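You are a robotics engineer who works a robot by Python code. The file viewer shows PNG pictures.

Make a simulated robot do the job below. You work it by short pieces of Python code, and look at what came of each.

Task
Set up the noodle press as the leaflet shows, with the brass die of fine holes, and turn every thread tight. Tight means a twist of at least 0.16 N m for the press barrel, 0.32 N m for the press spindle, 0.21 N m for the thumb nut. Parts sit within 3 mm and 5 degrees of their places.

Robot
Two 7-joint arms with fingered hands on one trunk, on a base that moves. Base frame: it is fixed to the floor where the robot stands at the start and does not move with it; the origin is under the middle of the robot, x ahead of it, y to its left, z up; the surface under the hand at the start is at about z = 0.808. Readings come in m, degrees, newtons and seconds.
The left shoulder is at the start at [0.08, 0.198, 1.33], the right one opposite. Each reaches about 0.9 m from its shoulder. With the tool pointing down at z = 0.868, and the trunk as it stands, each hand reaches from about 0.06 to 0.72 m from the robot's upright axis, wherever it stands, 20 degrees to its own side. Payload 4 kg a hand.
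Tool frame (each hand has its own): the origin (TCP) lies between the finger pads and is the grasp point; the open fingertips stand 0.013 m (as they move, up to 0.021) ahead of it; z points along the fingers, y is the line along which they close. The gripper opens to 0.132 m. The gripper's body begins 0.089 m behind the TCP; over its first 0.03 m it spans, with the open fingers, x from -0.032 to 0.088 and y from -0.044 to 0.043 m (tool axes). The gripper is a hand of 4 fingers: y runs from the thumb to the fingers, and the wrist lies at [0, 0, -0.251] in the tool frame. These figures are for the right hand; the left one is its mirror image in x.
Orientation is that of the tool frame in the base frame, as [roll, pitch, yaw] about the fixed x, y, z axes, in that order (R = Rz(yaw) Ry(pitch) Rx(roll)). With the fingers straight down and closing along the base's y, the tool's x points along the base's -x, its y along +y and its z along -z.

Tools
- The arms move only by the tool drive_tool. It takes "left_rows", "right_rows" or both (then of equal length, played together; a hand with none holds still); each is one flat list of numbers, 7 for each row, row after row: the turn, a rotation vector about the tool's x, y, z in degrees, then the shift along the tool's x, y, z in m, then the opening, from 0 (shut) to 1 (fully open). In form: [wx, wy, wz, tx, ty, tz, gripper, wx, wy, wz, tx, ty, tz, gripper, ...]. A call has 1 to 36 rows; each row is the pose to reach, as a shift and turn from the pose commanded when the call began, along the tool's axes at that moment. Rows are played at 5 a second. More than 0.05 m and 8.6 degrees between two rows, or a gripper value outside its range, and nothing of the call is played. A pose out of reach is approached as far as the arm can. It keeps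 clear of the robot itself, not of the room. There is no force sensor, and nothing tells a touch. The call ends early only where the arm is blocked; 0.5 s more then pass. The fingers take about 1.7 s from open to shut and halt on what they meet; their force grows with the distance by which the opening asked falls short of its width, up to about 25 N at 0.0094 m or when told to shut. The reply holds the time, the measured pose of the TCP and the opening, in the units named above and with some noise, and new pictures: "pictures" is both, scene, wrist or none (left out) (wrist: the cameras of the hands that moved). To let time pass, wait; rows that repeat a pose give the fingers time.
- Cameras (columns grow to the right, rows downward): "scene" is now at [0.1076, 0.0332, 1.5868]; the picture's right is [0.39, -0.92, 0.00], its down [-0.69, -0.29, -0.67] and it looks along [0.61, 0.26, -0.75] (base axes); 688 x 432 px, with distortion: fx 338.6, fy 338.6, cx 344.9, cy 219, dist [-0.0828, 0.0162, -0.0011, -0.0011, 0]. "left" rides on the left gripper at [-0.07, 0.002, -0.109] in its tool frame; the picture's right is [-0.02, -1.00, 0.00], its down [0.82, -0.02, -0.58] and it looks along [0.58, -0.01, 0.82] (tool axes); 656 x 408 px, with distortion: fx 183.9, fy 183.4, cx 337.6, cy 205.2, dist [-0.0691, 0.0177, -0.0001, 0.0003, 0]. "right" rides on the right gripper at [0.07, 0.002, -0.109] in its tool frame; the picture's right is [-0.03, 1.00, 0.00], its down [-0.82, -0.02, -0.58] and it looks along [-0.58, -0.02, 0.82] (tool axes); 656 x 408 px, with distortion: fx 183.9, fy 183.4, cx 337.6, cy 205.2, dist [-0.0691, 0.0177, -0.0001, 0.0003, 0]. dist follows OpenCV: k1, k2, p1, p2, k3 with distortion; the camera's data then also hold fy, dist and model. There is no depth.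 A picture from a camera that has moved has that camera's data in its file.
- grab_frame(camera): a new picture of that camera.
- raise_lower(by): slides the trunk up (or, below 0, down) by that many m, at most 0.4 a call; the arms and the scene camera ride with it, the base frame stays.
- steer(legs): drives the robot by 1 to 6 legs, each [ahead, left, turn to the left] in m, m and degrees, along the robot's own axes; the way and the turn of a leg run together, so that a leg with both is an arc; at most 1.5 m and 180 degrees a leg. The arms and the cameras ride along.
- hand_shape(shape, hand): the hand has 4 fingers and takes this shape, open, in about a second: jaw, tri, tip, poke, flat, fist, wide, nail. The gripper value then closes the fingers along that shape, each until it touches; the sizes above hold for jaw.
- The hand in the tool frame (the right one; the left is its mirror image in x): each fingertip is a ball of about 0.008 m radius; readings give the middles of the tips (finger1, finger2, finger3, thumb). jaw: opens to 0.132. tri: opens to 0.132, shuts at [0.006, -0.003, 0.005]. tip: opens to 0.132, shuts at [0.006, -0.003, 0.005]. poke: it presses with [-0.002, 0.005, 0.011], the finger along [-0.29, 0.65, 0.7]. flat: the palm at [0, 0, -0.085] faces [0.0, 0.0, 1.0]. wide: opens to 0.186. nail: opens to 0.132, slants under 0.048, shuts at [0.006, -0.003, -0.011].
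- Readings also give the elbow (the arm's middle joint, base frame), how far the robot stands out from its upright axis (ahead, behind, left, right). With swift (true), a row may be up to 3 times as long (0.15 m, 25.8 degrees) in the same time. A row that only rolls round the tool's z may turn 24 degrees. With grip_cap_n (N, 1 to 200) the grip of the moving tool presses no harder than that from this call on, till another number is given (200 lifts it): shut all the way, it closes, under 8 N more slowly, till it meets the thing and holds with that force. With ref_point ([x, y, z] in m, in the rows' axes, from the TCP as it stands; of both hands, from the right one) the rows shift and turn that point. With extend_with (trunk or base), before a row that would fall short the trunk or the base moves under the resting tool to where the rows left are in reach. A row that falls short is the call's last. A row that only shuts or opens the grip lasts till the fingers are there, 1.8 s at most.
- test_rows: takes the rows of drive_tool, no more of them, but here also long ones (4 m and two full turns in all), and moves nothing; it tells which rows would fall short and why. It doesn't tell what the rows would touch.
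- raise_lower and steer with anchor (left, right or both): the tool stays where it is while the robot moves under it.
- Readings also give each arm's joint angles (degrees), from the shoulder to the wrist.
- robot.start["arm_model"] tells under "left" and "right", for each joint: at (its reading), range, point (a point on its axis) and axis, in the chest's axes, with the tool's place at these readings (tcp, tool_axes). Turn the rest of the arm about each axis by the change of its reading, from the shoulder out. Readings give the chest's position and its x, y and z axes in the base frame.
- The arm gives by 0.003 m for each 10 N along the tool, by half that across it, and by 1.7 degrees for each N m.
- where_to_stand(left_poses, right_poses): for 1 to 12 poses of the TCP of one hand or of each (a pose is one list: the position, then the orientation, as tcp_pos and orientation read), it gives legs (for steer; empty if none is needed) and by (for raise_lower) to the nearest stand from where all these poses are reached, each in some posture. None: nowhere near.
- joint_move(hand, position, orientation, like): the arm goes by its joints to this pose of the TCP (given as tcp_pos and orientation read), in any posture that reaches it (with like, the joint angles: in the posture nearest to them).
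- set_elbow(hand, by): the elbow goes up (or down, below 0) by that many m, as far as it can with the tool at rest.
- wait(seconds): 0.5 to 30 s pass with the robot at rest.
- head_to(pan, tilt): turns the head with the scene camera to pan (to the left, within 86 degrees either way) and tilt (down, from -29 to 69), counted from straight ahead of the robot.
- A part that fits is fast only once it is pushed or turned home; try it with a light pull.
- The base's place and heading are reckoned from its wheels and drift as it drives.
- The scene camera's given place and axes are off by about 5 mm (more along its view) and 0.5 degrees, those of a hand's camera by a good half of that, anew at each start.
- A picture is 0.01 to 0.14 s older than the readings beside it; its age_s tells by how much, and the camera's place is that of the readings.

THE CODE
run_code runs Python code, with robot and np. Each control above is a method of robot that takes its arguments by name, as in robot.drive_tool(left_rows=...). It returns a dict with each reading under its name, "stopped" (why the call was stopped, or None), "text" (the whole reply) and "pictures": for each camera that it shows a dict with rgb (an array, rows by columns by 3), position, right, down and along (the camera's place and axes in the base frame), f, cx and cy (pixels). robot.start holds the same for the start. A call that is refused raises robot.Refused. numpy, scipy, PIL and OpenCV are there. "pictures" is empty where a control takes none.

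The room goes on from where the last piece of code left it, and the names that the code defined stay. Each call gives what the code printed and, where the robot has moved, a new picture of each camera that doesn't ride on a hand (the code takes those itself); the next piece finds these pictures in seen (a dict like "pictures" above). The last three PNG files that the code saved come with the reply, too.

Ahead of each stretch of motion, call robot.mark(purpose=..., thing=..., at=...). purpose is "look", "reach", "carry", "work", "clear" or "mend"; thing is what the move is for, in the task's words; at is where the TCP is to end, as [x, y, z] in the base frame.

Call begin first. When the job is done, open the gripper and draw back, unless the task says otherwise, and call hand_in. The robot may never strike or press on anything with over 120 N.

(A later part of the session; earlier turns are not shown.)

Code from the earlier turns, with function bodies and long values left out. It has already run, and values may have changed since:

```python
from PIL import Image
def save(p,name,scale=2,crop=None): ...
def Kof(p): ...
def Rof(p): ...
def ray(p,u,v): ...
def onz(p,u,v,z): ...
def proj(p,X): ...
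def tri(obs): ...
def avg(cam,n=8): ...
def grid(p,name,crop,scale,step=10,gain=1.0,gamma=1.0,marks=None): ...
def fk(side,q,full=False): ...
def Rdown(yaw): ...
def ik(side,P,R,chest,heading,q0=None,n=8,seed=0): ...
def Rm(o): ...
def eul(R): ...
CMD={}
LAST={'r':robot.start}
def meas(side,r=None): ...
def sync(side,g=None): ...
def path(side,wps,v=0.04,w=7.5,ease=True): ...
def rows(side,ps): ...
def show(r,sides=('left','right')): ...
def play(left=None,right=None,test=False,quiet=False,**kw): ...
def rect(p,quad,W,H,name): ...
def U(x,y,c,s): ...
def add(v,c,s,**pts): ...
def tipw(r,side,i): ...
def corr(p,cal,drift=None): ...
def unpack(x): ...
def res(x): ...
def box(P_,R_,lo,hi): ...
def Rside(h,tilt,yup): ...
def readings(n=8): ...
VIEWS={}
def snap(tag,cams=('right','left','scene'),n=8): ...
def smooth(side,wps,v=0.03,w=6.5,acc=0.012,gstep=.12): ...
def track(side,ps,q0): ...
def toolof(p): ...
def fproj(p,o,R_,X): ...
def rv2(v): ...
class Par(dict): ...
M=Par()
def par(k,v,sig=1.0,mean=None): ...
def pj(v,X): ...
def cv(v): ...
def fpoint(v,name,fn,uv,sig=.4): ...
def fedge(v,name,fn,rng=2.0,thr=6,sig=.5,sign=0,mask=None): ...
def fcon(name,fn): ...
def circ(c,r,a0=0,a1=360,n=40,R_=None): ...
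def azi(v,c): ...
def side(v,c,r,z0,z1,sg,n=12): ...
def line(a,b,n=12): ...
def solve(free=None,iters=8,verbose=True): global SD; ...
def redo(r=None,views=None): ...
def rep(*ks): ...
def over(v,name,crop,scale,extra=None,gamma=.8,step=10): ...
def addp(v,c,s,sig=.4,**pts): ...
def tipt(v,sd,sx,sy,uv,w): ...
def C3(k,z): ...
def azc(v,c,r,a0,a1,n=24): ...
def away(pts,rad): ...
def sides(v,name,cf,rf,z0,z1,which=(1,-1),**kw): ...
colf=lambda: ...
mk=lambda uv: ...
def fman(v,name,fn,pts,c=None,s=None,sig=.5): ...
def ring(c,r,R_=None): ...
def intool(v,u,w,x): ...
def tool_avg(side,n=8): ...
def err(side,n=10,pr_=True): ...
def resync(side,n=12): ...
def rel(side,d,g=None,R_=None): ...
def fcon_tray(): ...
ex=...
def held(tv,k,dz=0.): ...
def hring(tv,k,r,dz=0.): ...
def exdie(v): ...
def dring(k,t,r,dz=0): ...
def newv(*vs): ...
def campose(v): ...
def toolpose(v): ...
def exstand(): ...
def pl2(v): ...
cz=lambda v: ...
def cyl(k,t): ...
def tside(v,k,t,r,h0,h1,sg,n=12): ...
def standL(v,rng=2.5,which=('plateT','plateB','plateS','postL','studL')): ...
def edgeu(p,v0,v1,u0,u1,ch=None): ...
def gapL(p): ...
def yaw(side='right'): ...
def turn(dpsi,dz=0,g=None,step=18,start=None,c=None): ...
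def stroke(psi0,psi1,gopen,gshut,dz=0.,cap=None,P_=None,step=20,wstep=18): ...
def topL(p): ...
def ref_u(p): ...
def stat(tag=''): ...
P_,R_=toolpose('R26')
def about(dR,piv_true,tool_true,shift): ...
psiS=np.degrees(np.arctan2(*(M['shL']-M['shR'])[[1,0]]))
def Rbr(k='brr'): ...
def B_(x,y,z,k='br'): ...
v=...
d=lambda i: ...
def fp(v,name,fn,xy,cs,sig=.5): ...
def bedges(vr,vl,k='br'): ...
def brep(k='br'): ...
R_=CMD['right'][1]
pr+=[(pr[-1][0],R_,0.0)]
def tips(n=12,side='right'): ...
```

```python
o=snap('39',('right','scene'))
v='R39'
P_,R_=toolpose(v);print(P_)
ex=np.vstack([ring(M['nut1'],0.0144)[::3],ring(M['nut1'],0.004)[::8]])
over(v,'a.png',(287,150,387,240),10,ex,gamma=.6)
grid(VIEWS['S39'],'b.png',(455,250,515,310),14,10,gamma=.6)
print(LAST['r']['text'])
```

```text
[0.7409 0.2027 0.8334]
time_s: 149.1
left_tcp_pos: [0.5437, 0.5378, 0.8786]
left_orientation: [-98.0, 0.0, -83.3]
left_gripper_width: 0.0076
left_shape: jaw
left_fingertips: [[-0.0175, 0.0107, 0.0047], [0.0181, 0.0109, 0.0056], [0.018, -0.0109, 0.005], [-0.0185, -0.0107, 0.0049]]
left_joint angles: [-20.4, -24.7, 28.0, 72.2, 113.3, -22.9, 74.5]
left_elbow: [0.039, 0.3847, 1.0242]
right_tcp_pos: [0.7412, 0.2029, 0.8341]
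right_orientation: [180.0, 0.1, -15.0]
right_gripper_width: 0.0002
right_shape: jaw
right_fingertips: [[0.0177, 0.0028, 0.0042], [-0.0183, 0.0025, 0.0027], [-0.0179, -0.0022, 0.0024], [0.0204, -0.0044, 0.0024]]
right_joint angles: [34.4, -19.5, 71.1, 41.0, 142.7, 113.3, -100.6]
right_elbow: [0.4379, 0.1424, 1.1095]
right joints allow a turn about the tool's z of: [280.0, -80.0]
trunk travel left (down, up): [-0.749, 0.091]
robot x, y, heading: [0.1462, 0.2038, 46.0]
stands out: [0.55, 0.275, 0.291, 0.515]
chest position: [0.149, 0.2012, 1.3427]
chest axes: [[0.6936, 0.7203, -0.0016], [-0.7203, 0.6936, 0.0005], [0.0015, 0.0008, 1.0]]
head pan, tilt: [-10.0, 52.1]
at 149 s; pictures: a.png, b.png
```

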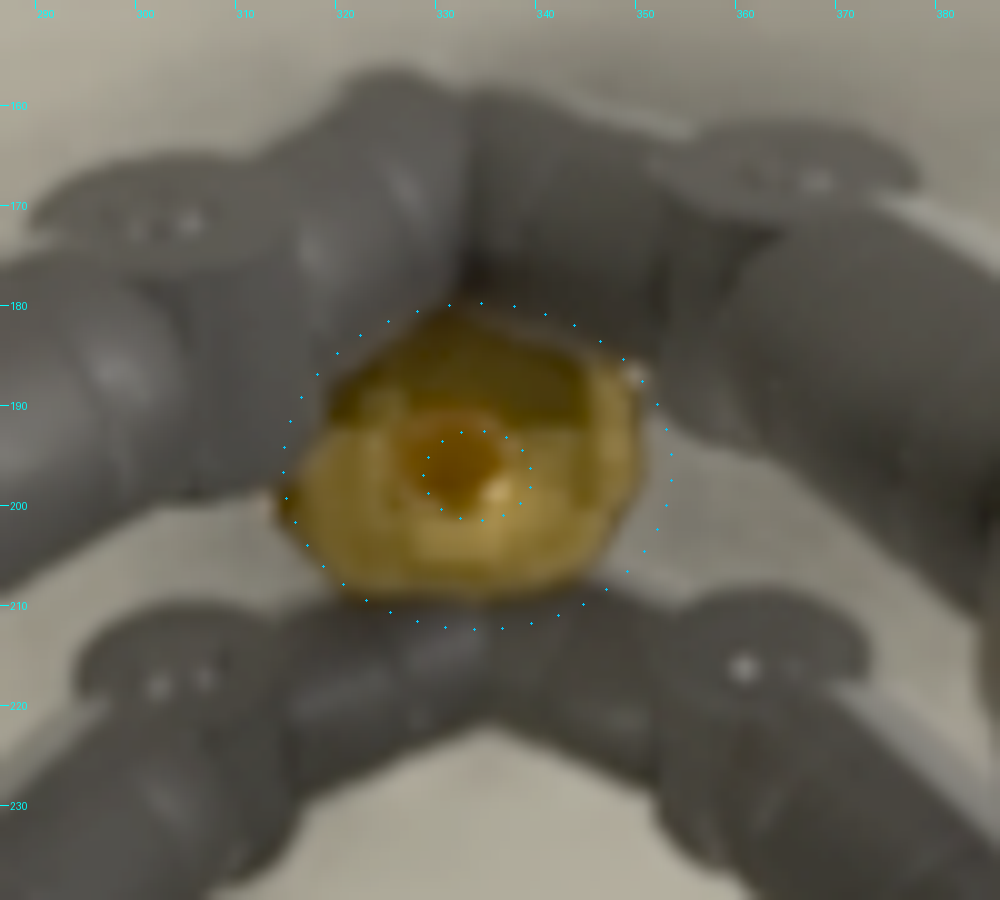

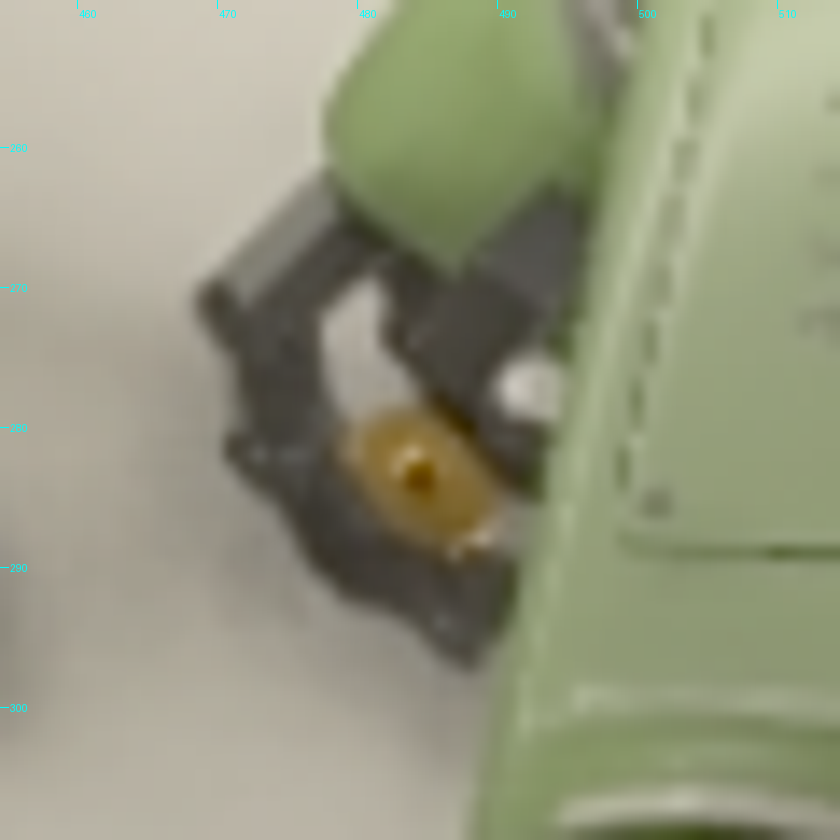

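```python
robot.mark(purpose='carry',thing='thumb nut',at=[0.6158,0.4838,1.03])
pr=smooth('right',[rel('right',(0,0,0.022))],v=0.008)
r=play(right=pr,quiet=True)
stat()
o=snap('40',('right','scene'))
v='R40'
P_,R_=toolpose(v);print(P_)
c=M['nut1']+(P_-toolpose('R39')[0])
ex=np.vstack([ring(c,0.0144)[::3],ring(c,0.004)[::8]])
over(v,'a.png',(287,150,387,240),10,ex,gamma=.6)
grid(VIEWS['S40'],'b.png',(455,240,515,300),14,10,gamma=.6)
```

```text
150.6 None w 0.0002 dyaw 0.0 err [ 0.5 -0.2 -0.5] [-0.27  0.04  0.07] L [ 0.1 -0.3  0.3] [-0.18 -0.23 -0.  ] q [34.4, -20.9, 74.6, 41.6, 140.6, 117.1, -102.7] tips [[17.7, 2.8, 4.2], [-18.3, 2.5, 2.7], [-17.7, -1.5, 3.2], [19.1, -3.9, 3.6]]
[0.74   0.2028 0.8553]
at 151 s; pictures: scene, a.png, b.png
```

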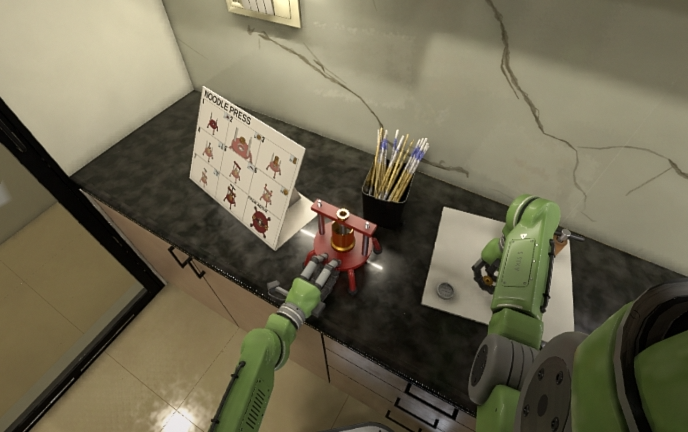

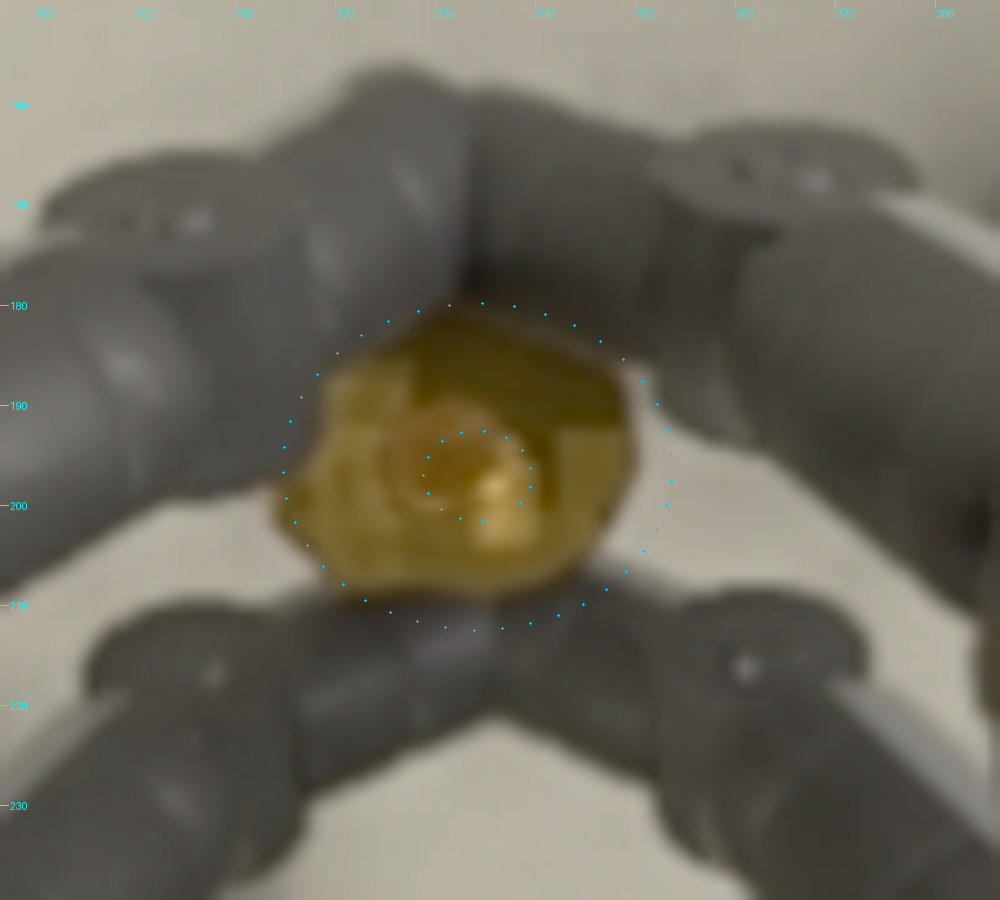

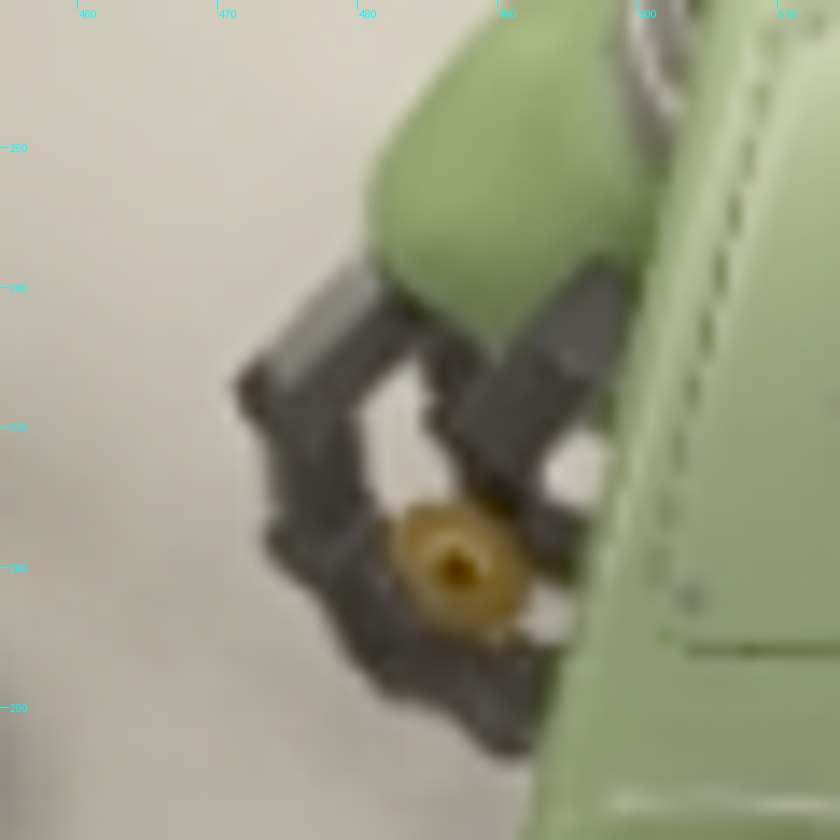

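```python
o=snap('40',('right','scene','left'),n=24)
def tile(specs,name,gamma=.6):
    ims=[]
    for v,crop,s in specs:
        grid(VIEWS[v],'t.png',crop,s,10,gamma=gamma);ims.append(Image.open('t.png').copy())
    W=sum(i.width for i in ims);H=max(i.height for i in ims);im=Image.new('RGB',(W,H));x=0
    for i in ims: im.paste(i,(x,0));x+=i.width
    im.save(name)
tile([('R38',(308,150,358,200),10),('R39',(308,172,358,222),10),('R40',(308,172,358,222),10)],'a.png')
tile([('S38',(470,272,500,302),16),('S39',(470,268,500,298),16),('S40',(472,265,502,295),16)],'b.png')
c=M['nut1']+(toolpose('R40')[0]-toolpose('R39')[0])
print(pj('L40',c[None]),pj('S40',c[None]))
Image.fromarray(VIEWS['L40']['rgb']).resize((1312,816),Image.BICUBIC).save('c.png')
```

```text
[[331.6232 278.5156]] [[486.9405 281.2654]]
at 151 s; pictures: t.png, b.png, c.png
```

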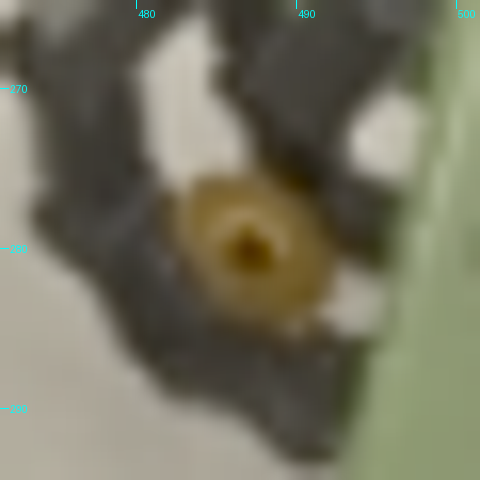

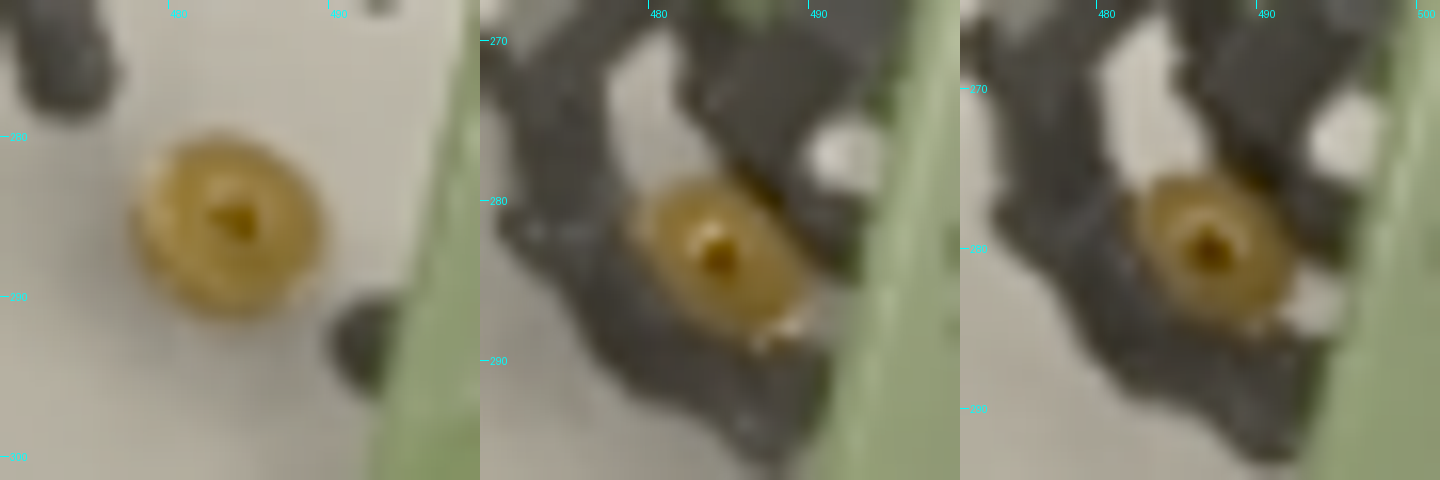

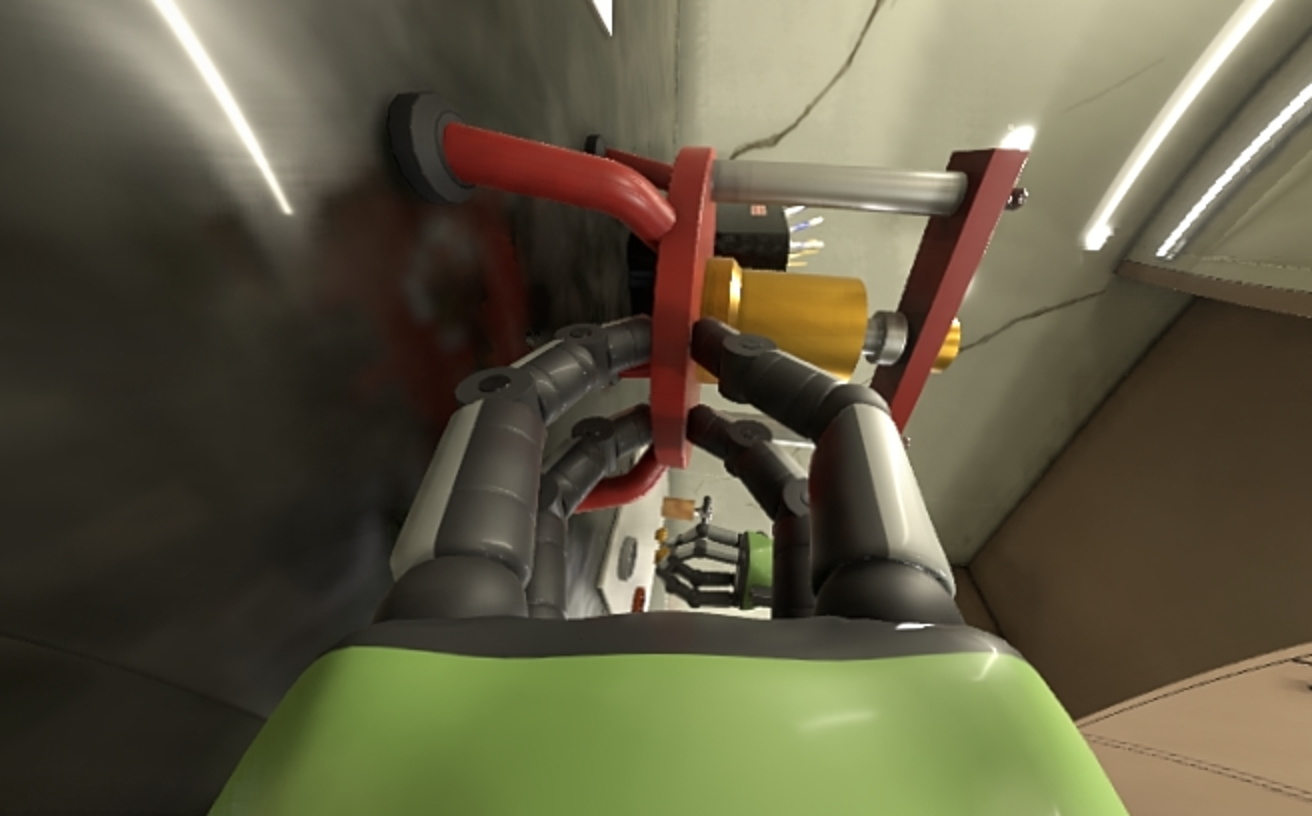

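```python
tile([('R38',(308,150,358,200),10),('R39',(308,172,358,222),10),('R40',(308,172,358,222),10)],'a.png')
grid(VIEWS['L40'],'b.png',(310,255,360,305),18,10,gamma=.6)
```

```text
at 151 s; pictures: t.png, a.png, b.png
```

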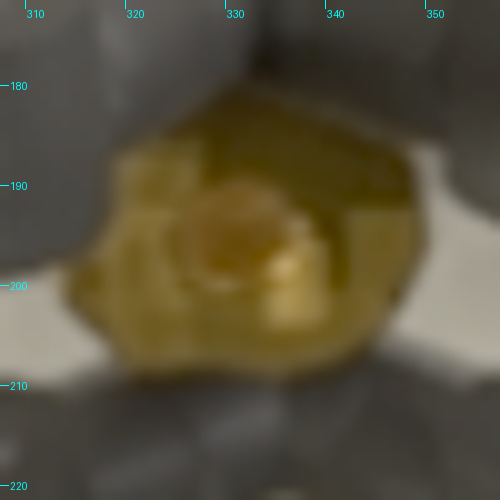

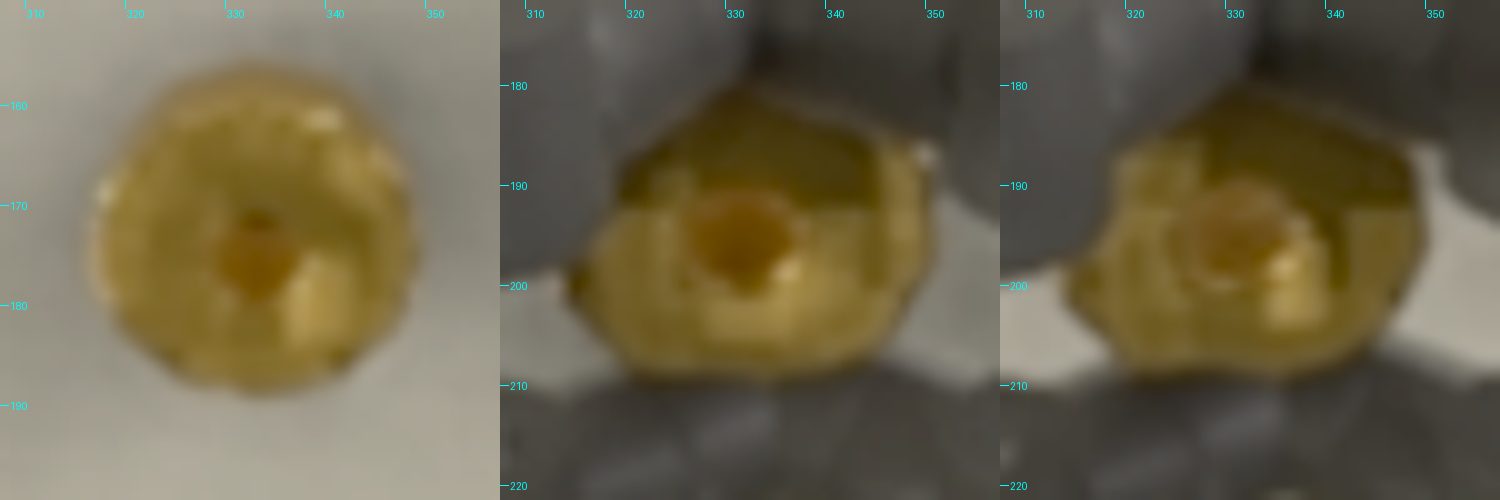

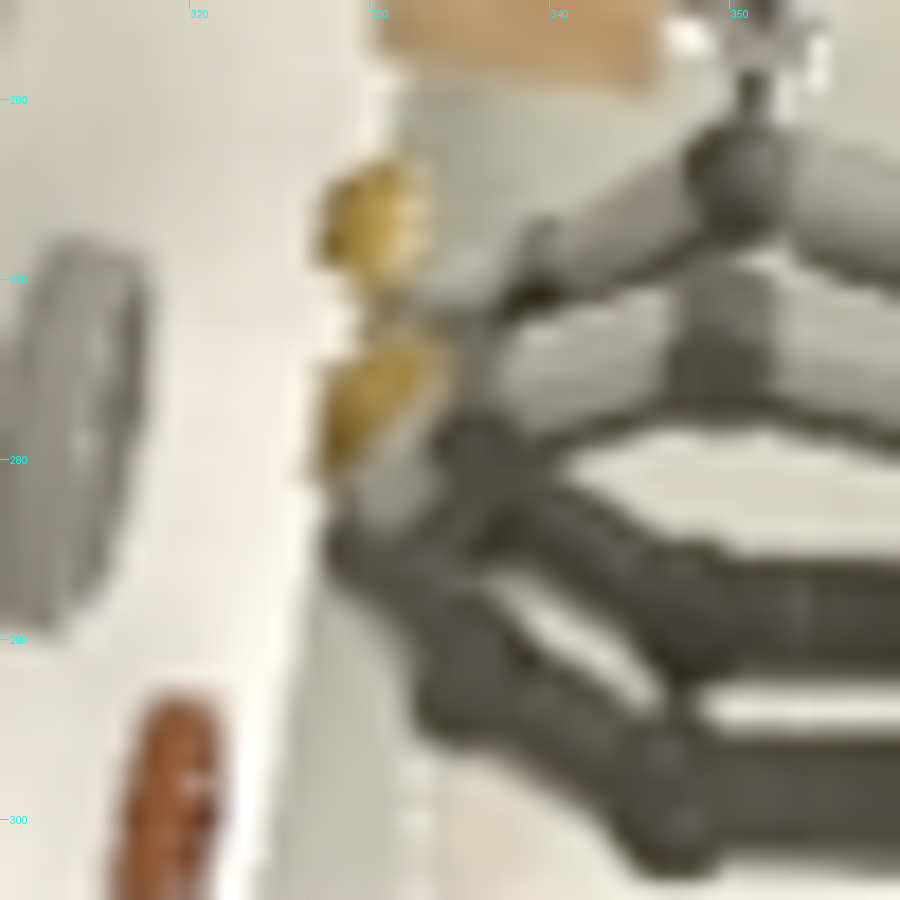

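```python
wps=[((0.738,0.225,0.92),Rdown(177),0.,.028),((0.715,0.385,1.035),Rdown(212),0.,.035),((0.655,0.52,1.055),Rdown(243),0.,.035),((0.612,0.595,1.053),Rdown(260),0.,.022),((0.603,0.607,1.042),Rdown(262),0.,.012)]
pr=smooth('right',wps,w=7.5)
print(len(pr))
t=play(right=pr,test=True)
```

```text
20
every row is in reach
right fingertips at the last pose, as now bent (base frame): [[0.609, 0.625, 1.036], [0.604, 0.589, 1.037], [0.599, 0.59, 1.037], [0.602, 0.628, 1.036]]
at 151 s; pictures: scene
```

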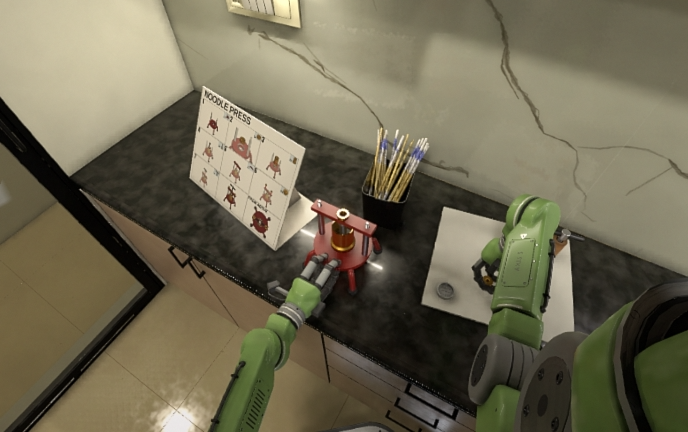

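```python
robot.mark(purpose='carry',thing='thumb nut',at=[0.603,0.607,1.042])
r=play(right=pr,quiet=True)
stat()
o=snap('41',n=12)
grid(VIEWS['L41'],'a.png',(470,50,570,150),10,10,gamma=.7)
grid(VIEWS['R41'],'b.png',(267,130,407,270),7,10,gamma=.7)
grid(VIEWS['S41'],'c.png',(290,170,360,240),14,10,gamma=.7)
```

```text
155.1 None w 0.0002 dyaw 0.0 err [-1.8 -1.6 -1.4] [-0.04 -0.07 -0.02] L [-0.1 -0.3  0.3] [-0.19 -0.25 -0.04] q [-16.0, 28.5, 63.6, 15.7, 127.7, 137.6, -162.1] tips [[17.7, 2.8, 4.2], [-17.6, 4.4, 3.6], [-18.1, -2.4, 2.2], [20.7, -2.8, 2.7]]
at 155 s; pictures: scene, a.png, b.png, c.png
```

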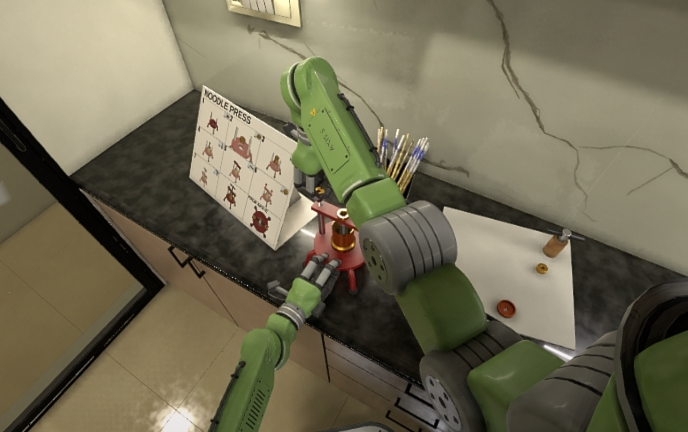

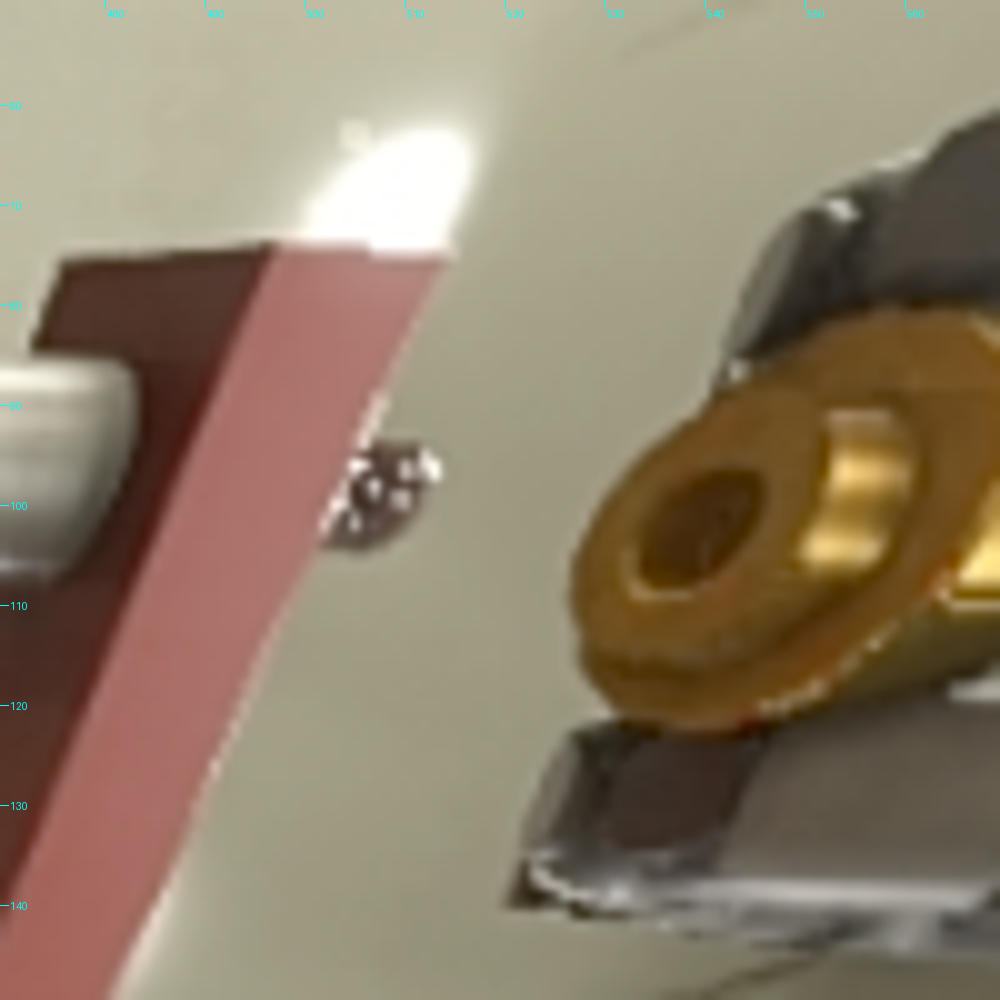

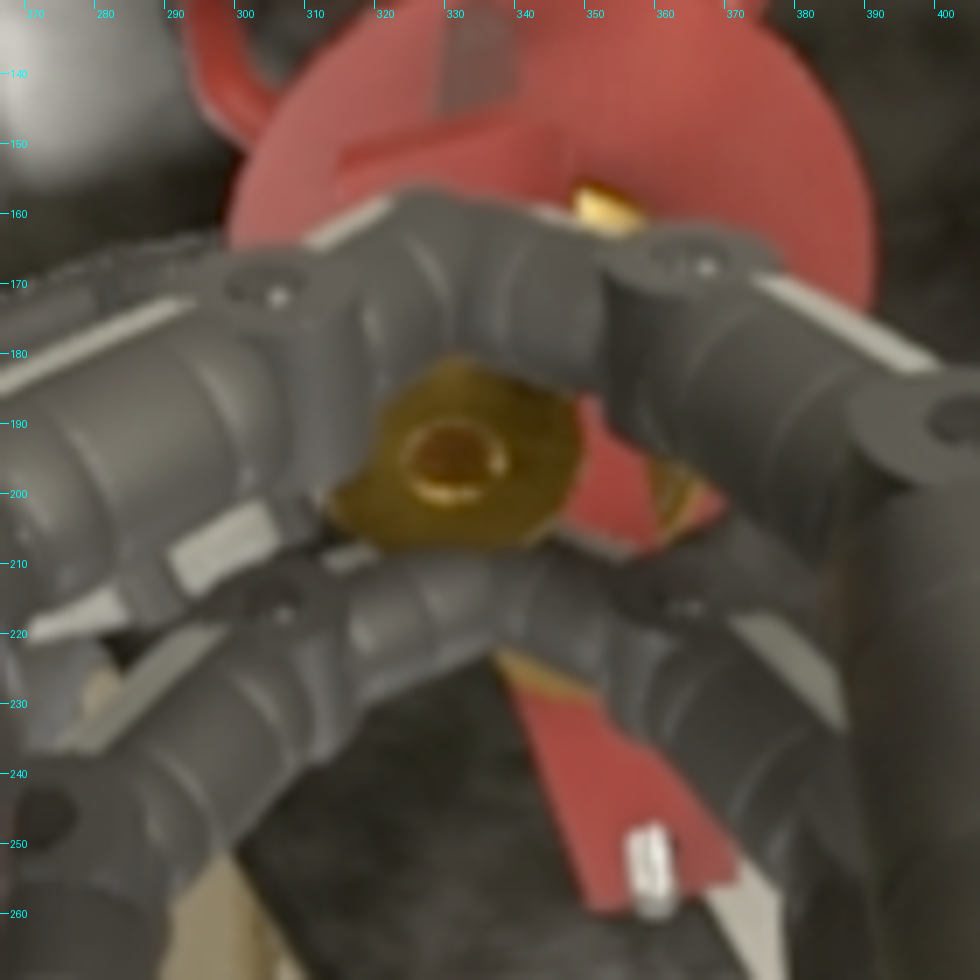

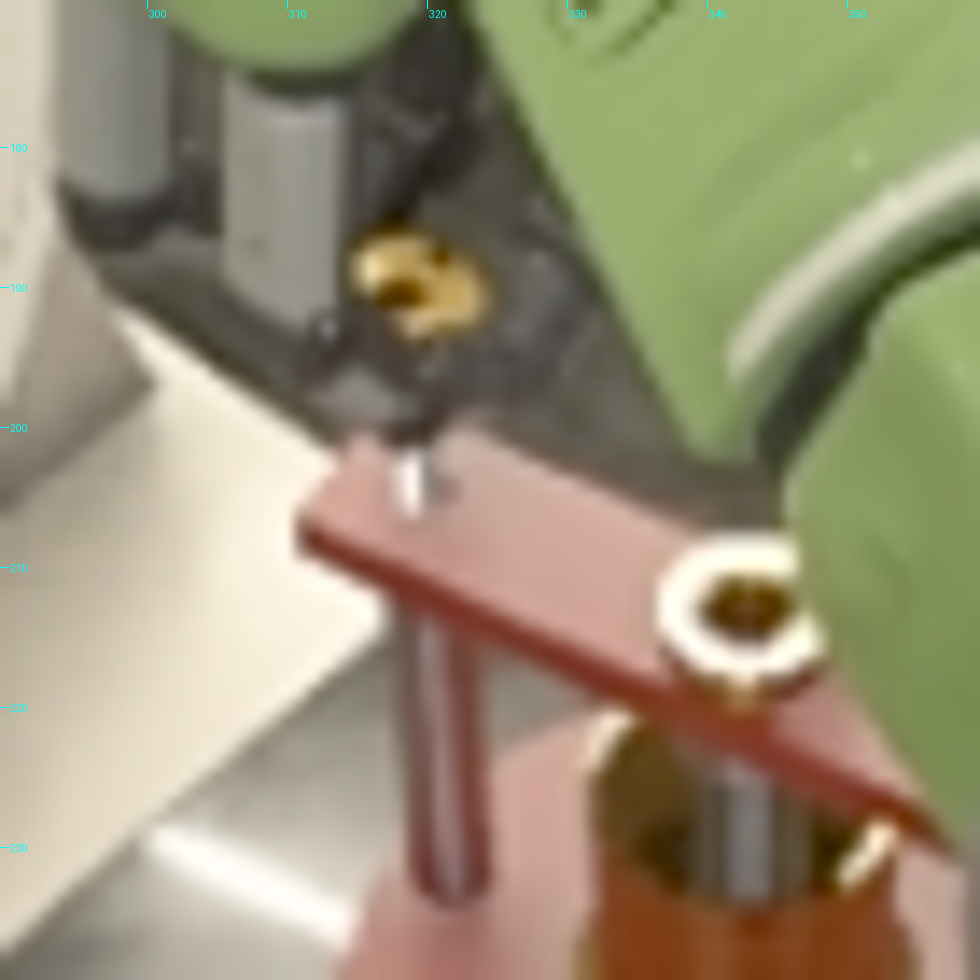

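```python
newv('R41','L41','S41')
grid(VIEWS['L41'],'a.png',(515,65,595,135),13,5,gamma=.7)
```

```text
at 155 s; pictures: a.png
```

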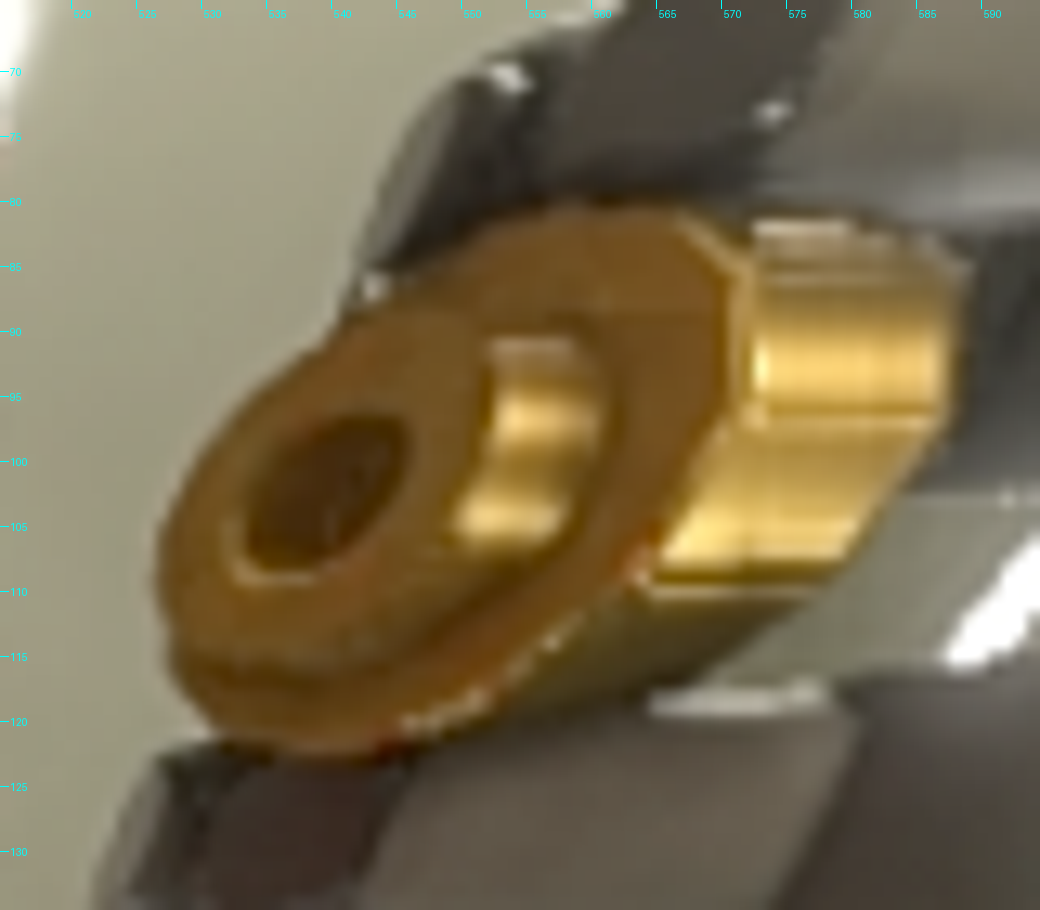

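```python
P41,R41_=toolpose('R41');print(P41)
par('nb',P41+[0,0,-0.017],0.01);par('nt',[0,0],0.3);par('nd',[0.0095,0.006,0.016,0.0144,0.004],[0.002,0.002,0.0006,0.0004,0.001]);par('nph',[0.],1.)
def NR(k='n'): return rv2(np.r_[M[k+'t'],0])
def NP(z,k='n'): return M[k+'b']+NR(k)@[0,0,z]
def Nring(r,z,k='n'): return ring(NP(z,k),r,NR(k))
def Nv(i,z,k='n'):
    a=M[k+'ph'][0]+np.radians(30*i);return NP(z,k)+NR(k)@np.array([np.cos(a),np.sin(a),0])*M['nd'][3]
def Npoly(z,k='n'): return np.vstack([line(Nv(i,z,k),Nv(i+1,z,k),8)[:-1] for i in range(12)]+[Nv(0,z,k)[None]])
c=(515,65);s=13;v='L41'
fman(v,'nhole',lambda:Nring(M['nd'][4],0),[(410,440),(395,417),(365,415),(320,435),(275,475),(247,520),(250,555),(280,572),(325,562),(370,530),(400,485)],c,s)
fman(v,'nbossb',lambda:Nring(M['nd'][0],0),[(335,335),(290,360),(240,400),(195,455),(165,520),(155,580),(168,630),(490,345),(495,390),(490,430),(478,480),(460,525)],c,s)
fman(v,'nbosst',lambda:Nring(M['nd'][0],M['nd'][1]),[(590,345),(607,390),(603,440),(585,490),(555,545),(500,595),(420,650),(330,680)],c,s,sig=.8)
fman(v,'nheadb',lambda:Nring(M['nd'][3]*.98,M['nd'][1]),[(745,265),(745,415),(648,590),(480,700),(690,215),(575,205),(470,240),(330,753),(240,735),(180,680)],c,s,sig=.8)
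fman(v,'nheadt',lambda:Nring(M['nd'][3]*.99,M['nd'][2]),[(968,268),(945,422),(835,590),(700,675)],c,s,sig=.8)
fp('R41','nhole',lambda:NP(M['nd'][2]),(453,460),((267,130),7),.4)
fp('S41','nhole',lambda:NP(M['nd'][2]),(400,293),((290,170),14),.6)
standL('L41',which=('plateT','plateB','plateS','postL'))
solve(['nb','nt','nd','pvL41','pvR41'],iters=15);rep('nb','nt','nd','pvL41','pvR41');print(np.degrees(M['nt']))
over('L41','a.png',(470,55,600,145),9,np.vstack([ring(M['tipL'],.0037)[::6]]))
def brx():
    out=[]
    z=0.9935;u=np.array([np.cos(np.radians(psiS)),np.sin(np.radians(psiS)),0]);w=np.cross([0,0,1],u);c=np.r_[(M['shL']+M['shR'])[:2]/2,z]
    K=[c+u*.0776*a+w*.0148*b for a,b in ((1,1),(1,-1),(-1,-1),(-1,1),(1,1))]
    for a,b in zip(K[:-1],K[1:]): out.append(line(a,b,30))
    out+= [ring(c+[0,0,.0077],.0141)[::4],ring(M['tipL'],.0037)[::10],ring(M['tipR'],.0037)[::10],ring(C3('col',M['plate'][0]),M['plate'][2])]
    return np.vstack(out)
over('R41','b.png',(277,90,417,280),5,np.vstack([brx(),Nring(M['nd'][3],M['nd'][2])[::4]]))
over('S41','c.png',(290,170,360,240),14,np.vstack([brx(),Nring(M['nd'][3],M['nd'][2])[::4]]))
```

```text
[0.6012 0.6054 1.0406]
bad: []
nb [0.5984 0.6059 1.0258] +- [0.8  0.18 0.66]
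nt [-0.0409  0.1244] +- [22.05 27.43]
nd [0.0089 0.006  0.0164 0.0144 0.0041] +- [0.2  0.29 0.4  0.19 0.14]
pvL41 [ 0.0004  0.0001  0.0001  0.0002 -0.0016  0.0017] +- [0.97 0.95 0.88 0.15 0.22 0.23]
pvR41 [ 0.      0.0001  0.      0.0005 -0.0002  0.    ] +- [0.99 1.   1.   0.64 0.46 0.8 ]
[-2.3418  7.1277]
at 155 s; pictures: a.png, b.png, c.png
```

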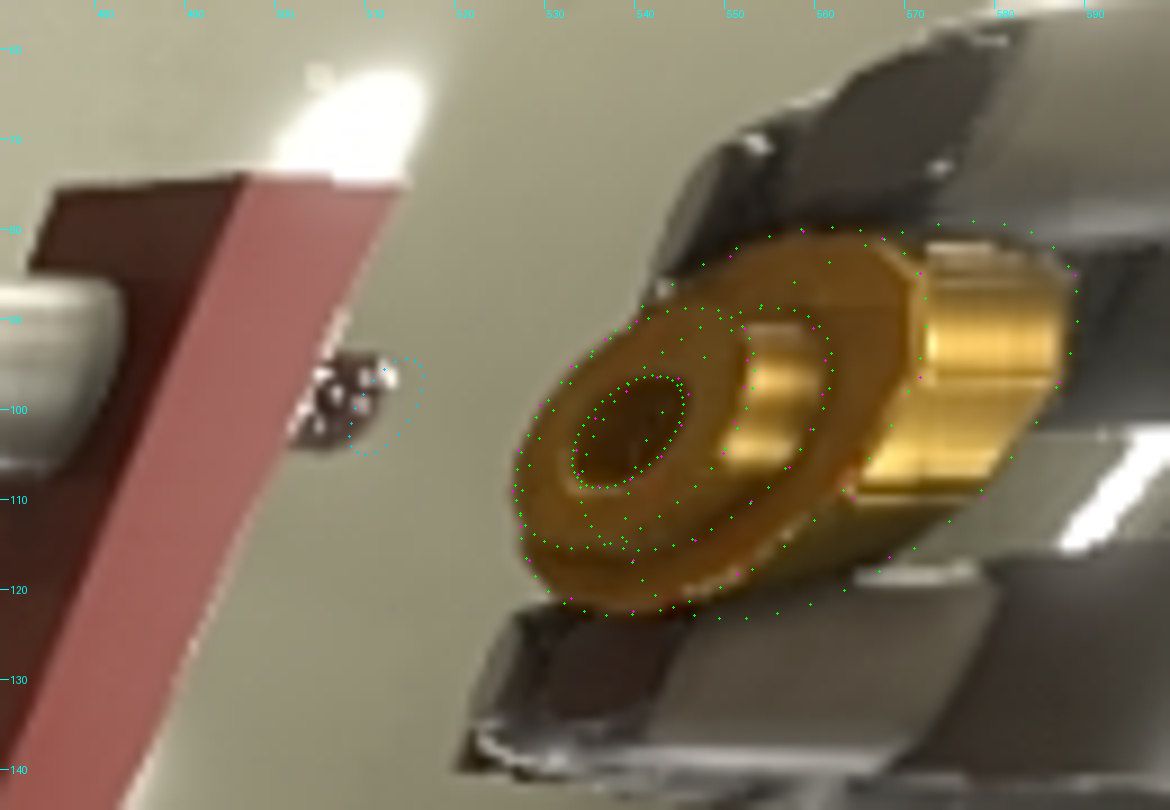

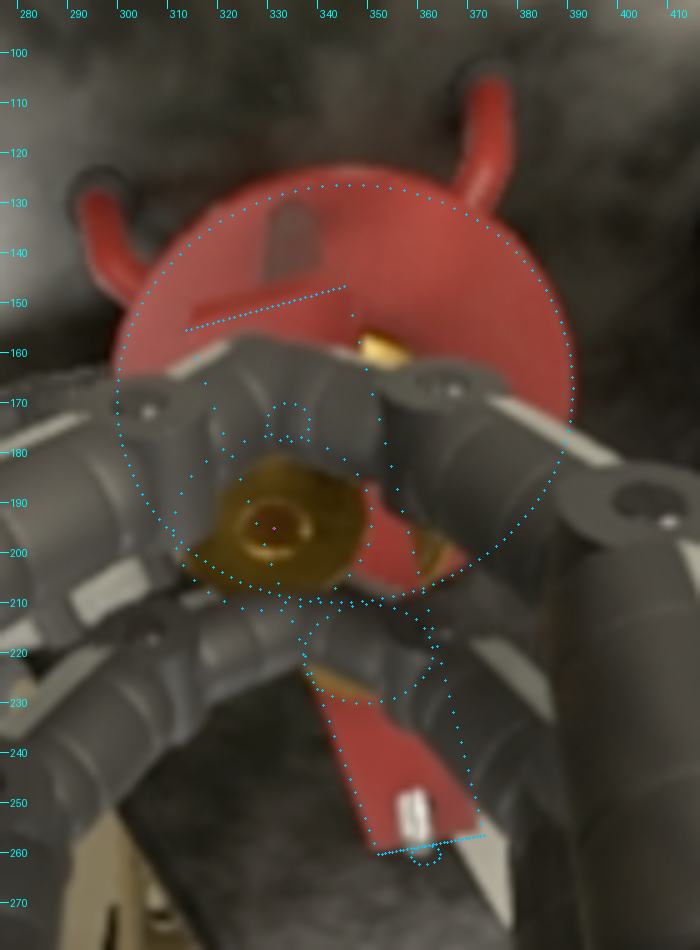

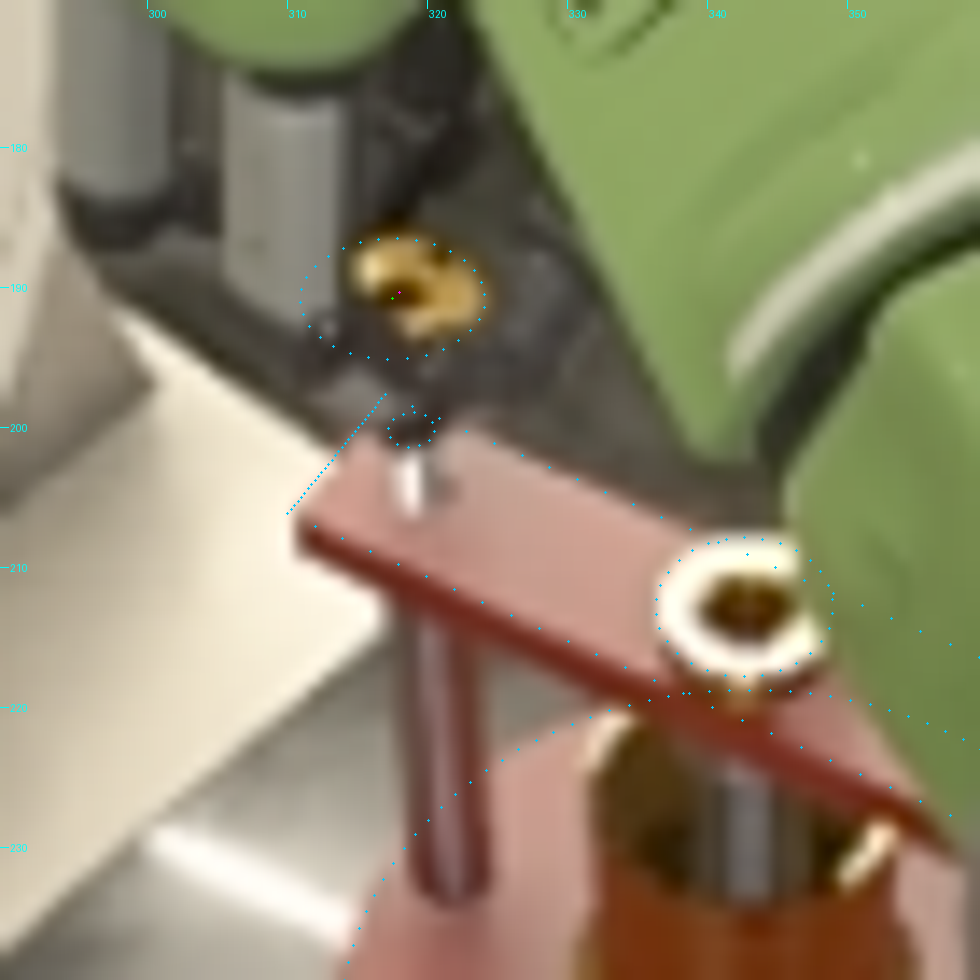

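```python
P41,R41_=toolpose('R41')
dR=rv2(np.r_[-M['nt'],0])
tgt=about(dR,M['nb'],P41,np.r_[M['tipL'][:2],1.0115]-M['nb'])
print(tgt[0])
robot.mark(purpose='carry',thing='thumb nut',at=[float(x) for x in tgt[0].round(4)])
pr=smooth('right',[tgt],v=0.006,w=2.8)
print(len(pr))
t=play(right=pr,test=True)
if 'every row is in reach' in t['text']:
    r=play(right=pr,quiet=True);stat()
    o=snap('42',n=12);newv('R42','L42','S42')
    grid(VIEWS['L42'],'a.png',(490,65,580,135),12,5,gamma=.7)
    grid(VIEWS['R42'],'b.png',(267,130,407,270),7,10,gamma=.7)
    grid(VIEWS['S42'],'c.png',(290,170,360,240),14,10,gamma=.7)
```

```text
[0.605  0.6074 1.028 ]
4
every row is in reach
right fingertips at the last pose, as now bent (base frame): [[0.611, 0.625, 1.024], [0.607, 0.59, 1.022], [0.601, 0.59, 1.023], [0.606, 0.628, 1.024]]
 156.1 None w 0.0002 dyaw -0.09 err [-0.4 -1.  -2.1] [-0.24 -0.44 -0.02] L [-0.1 -0.3  0.3] [-0.18 -0.26 -0.04] q [-18.5, 20.1, 66.4, 23.0, 126.0, 131.5, -157.2] tips [[17.7, 2.8, 4.2], [-17.6, 4.4, 3.6], [-18.1, -2.4, 2.2], [20.7, -2.8, 2.7]]
at 156 s; pictures: scene, a.png, b.png, c.png
```

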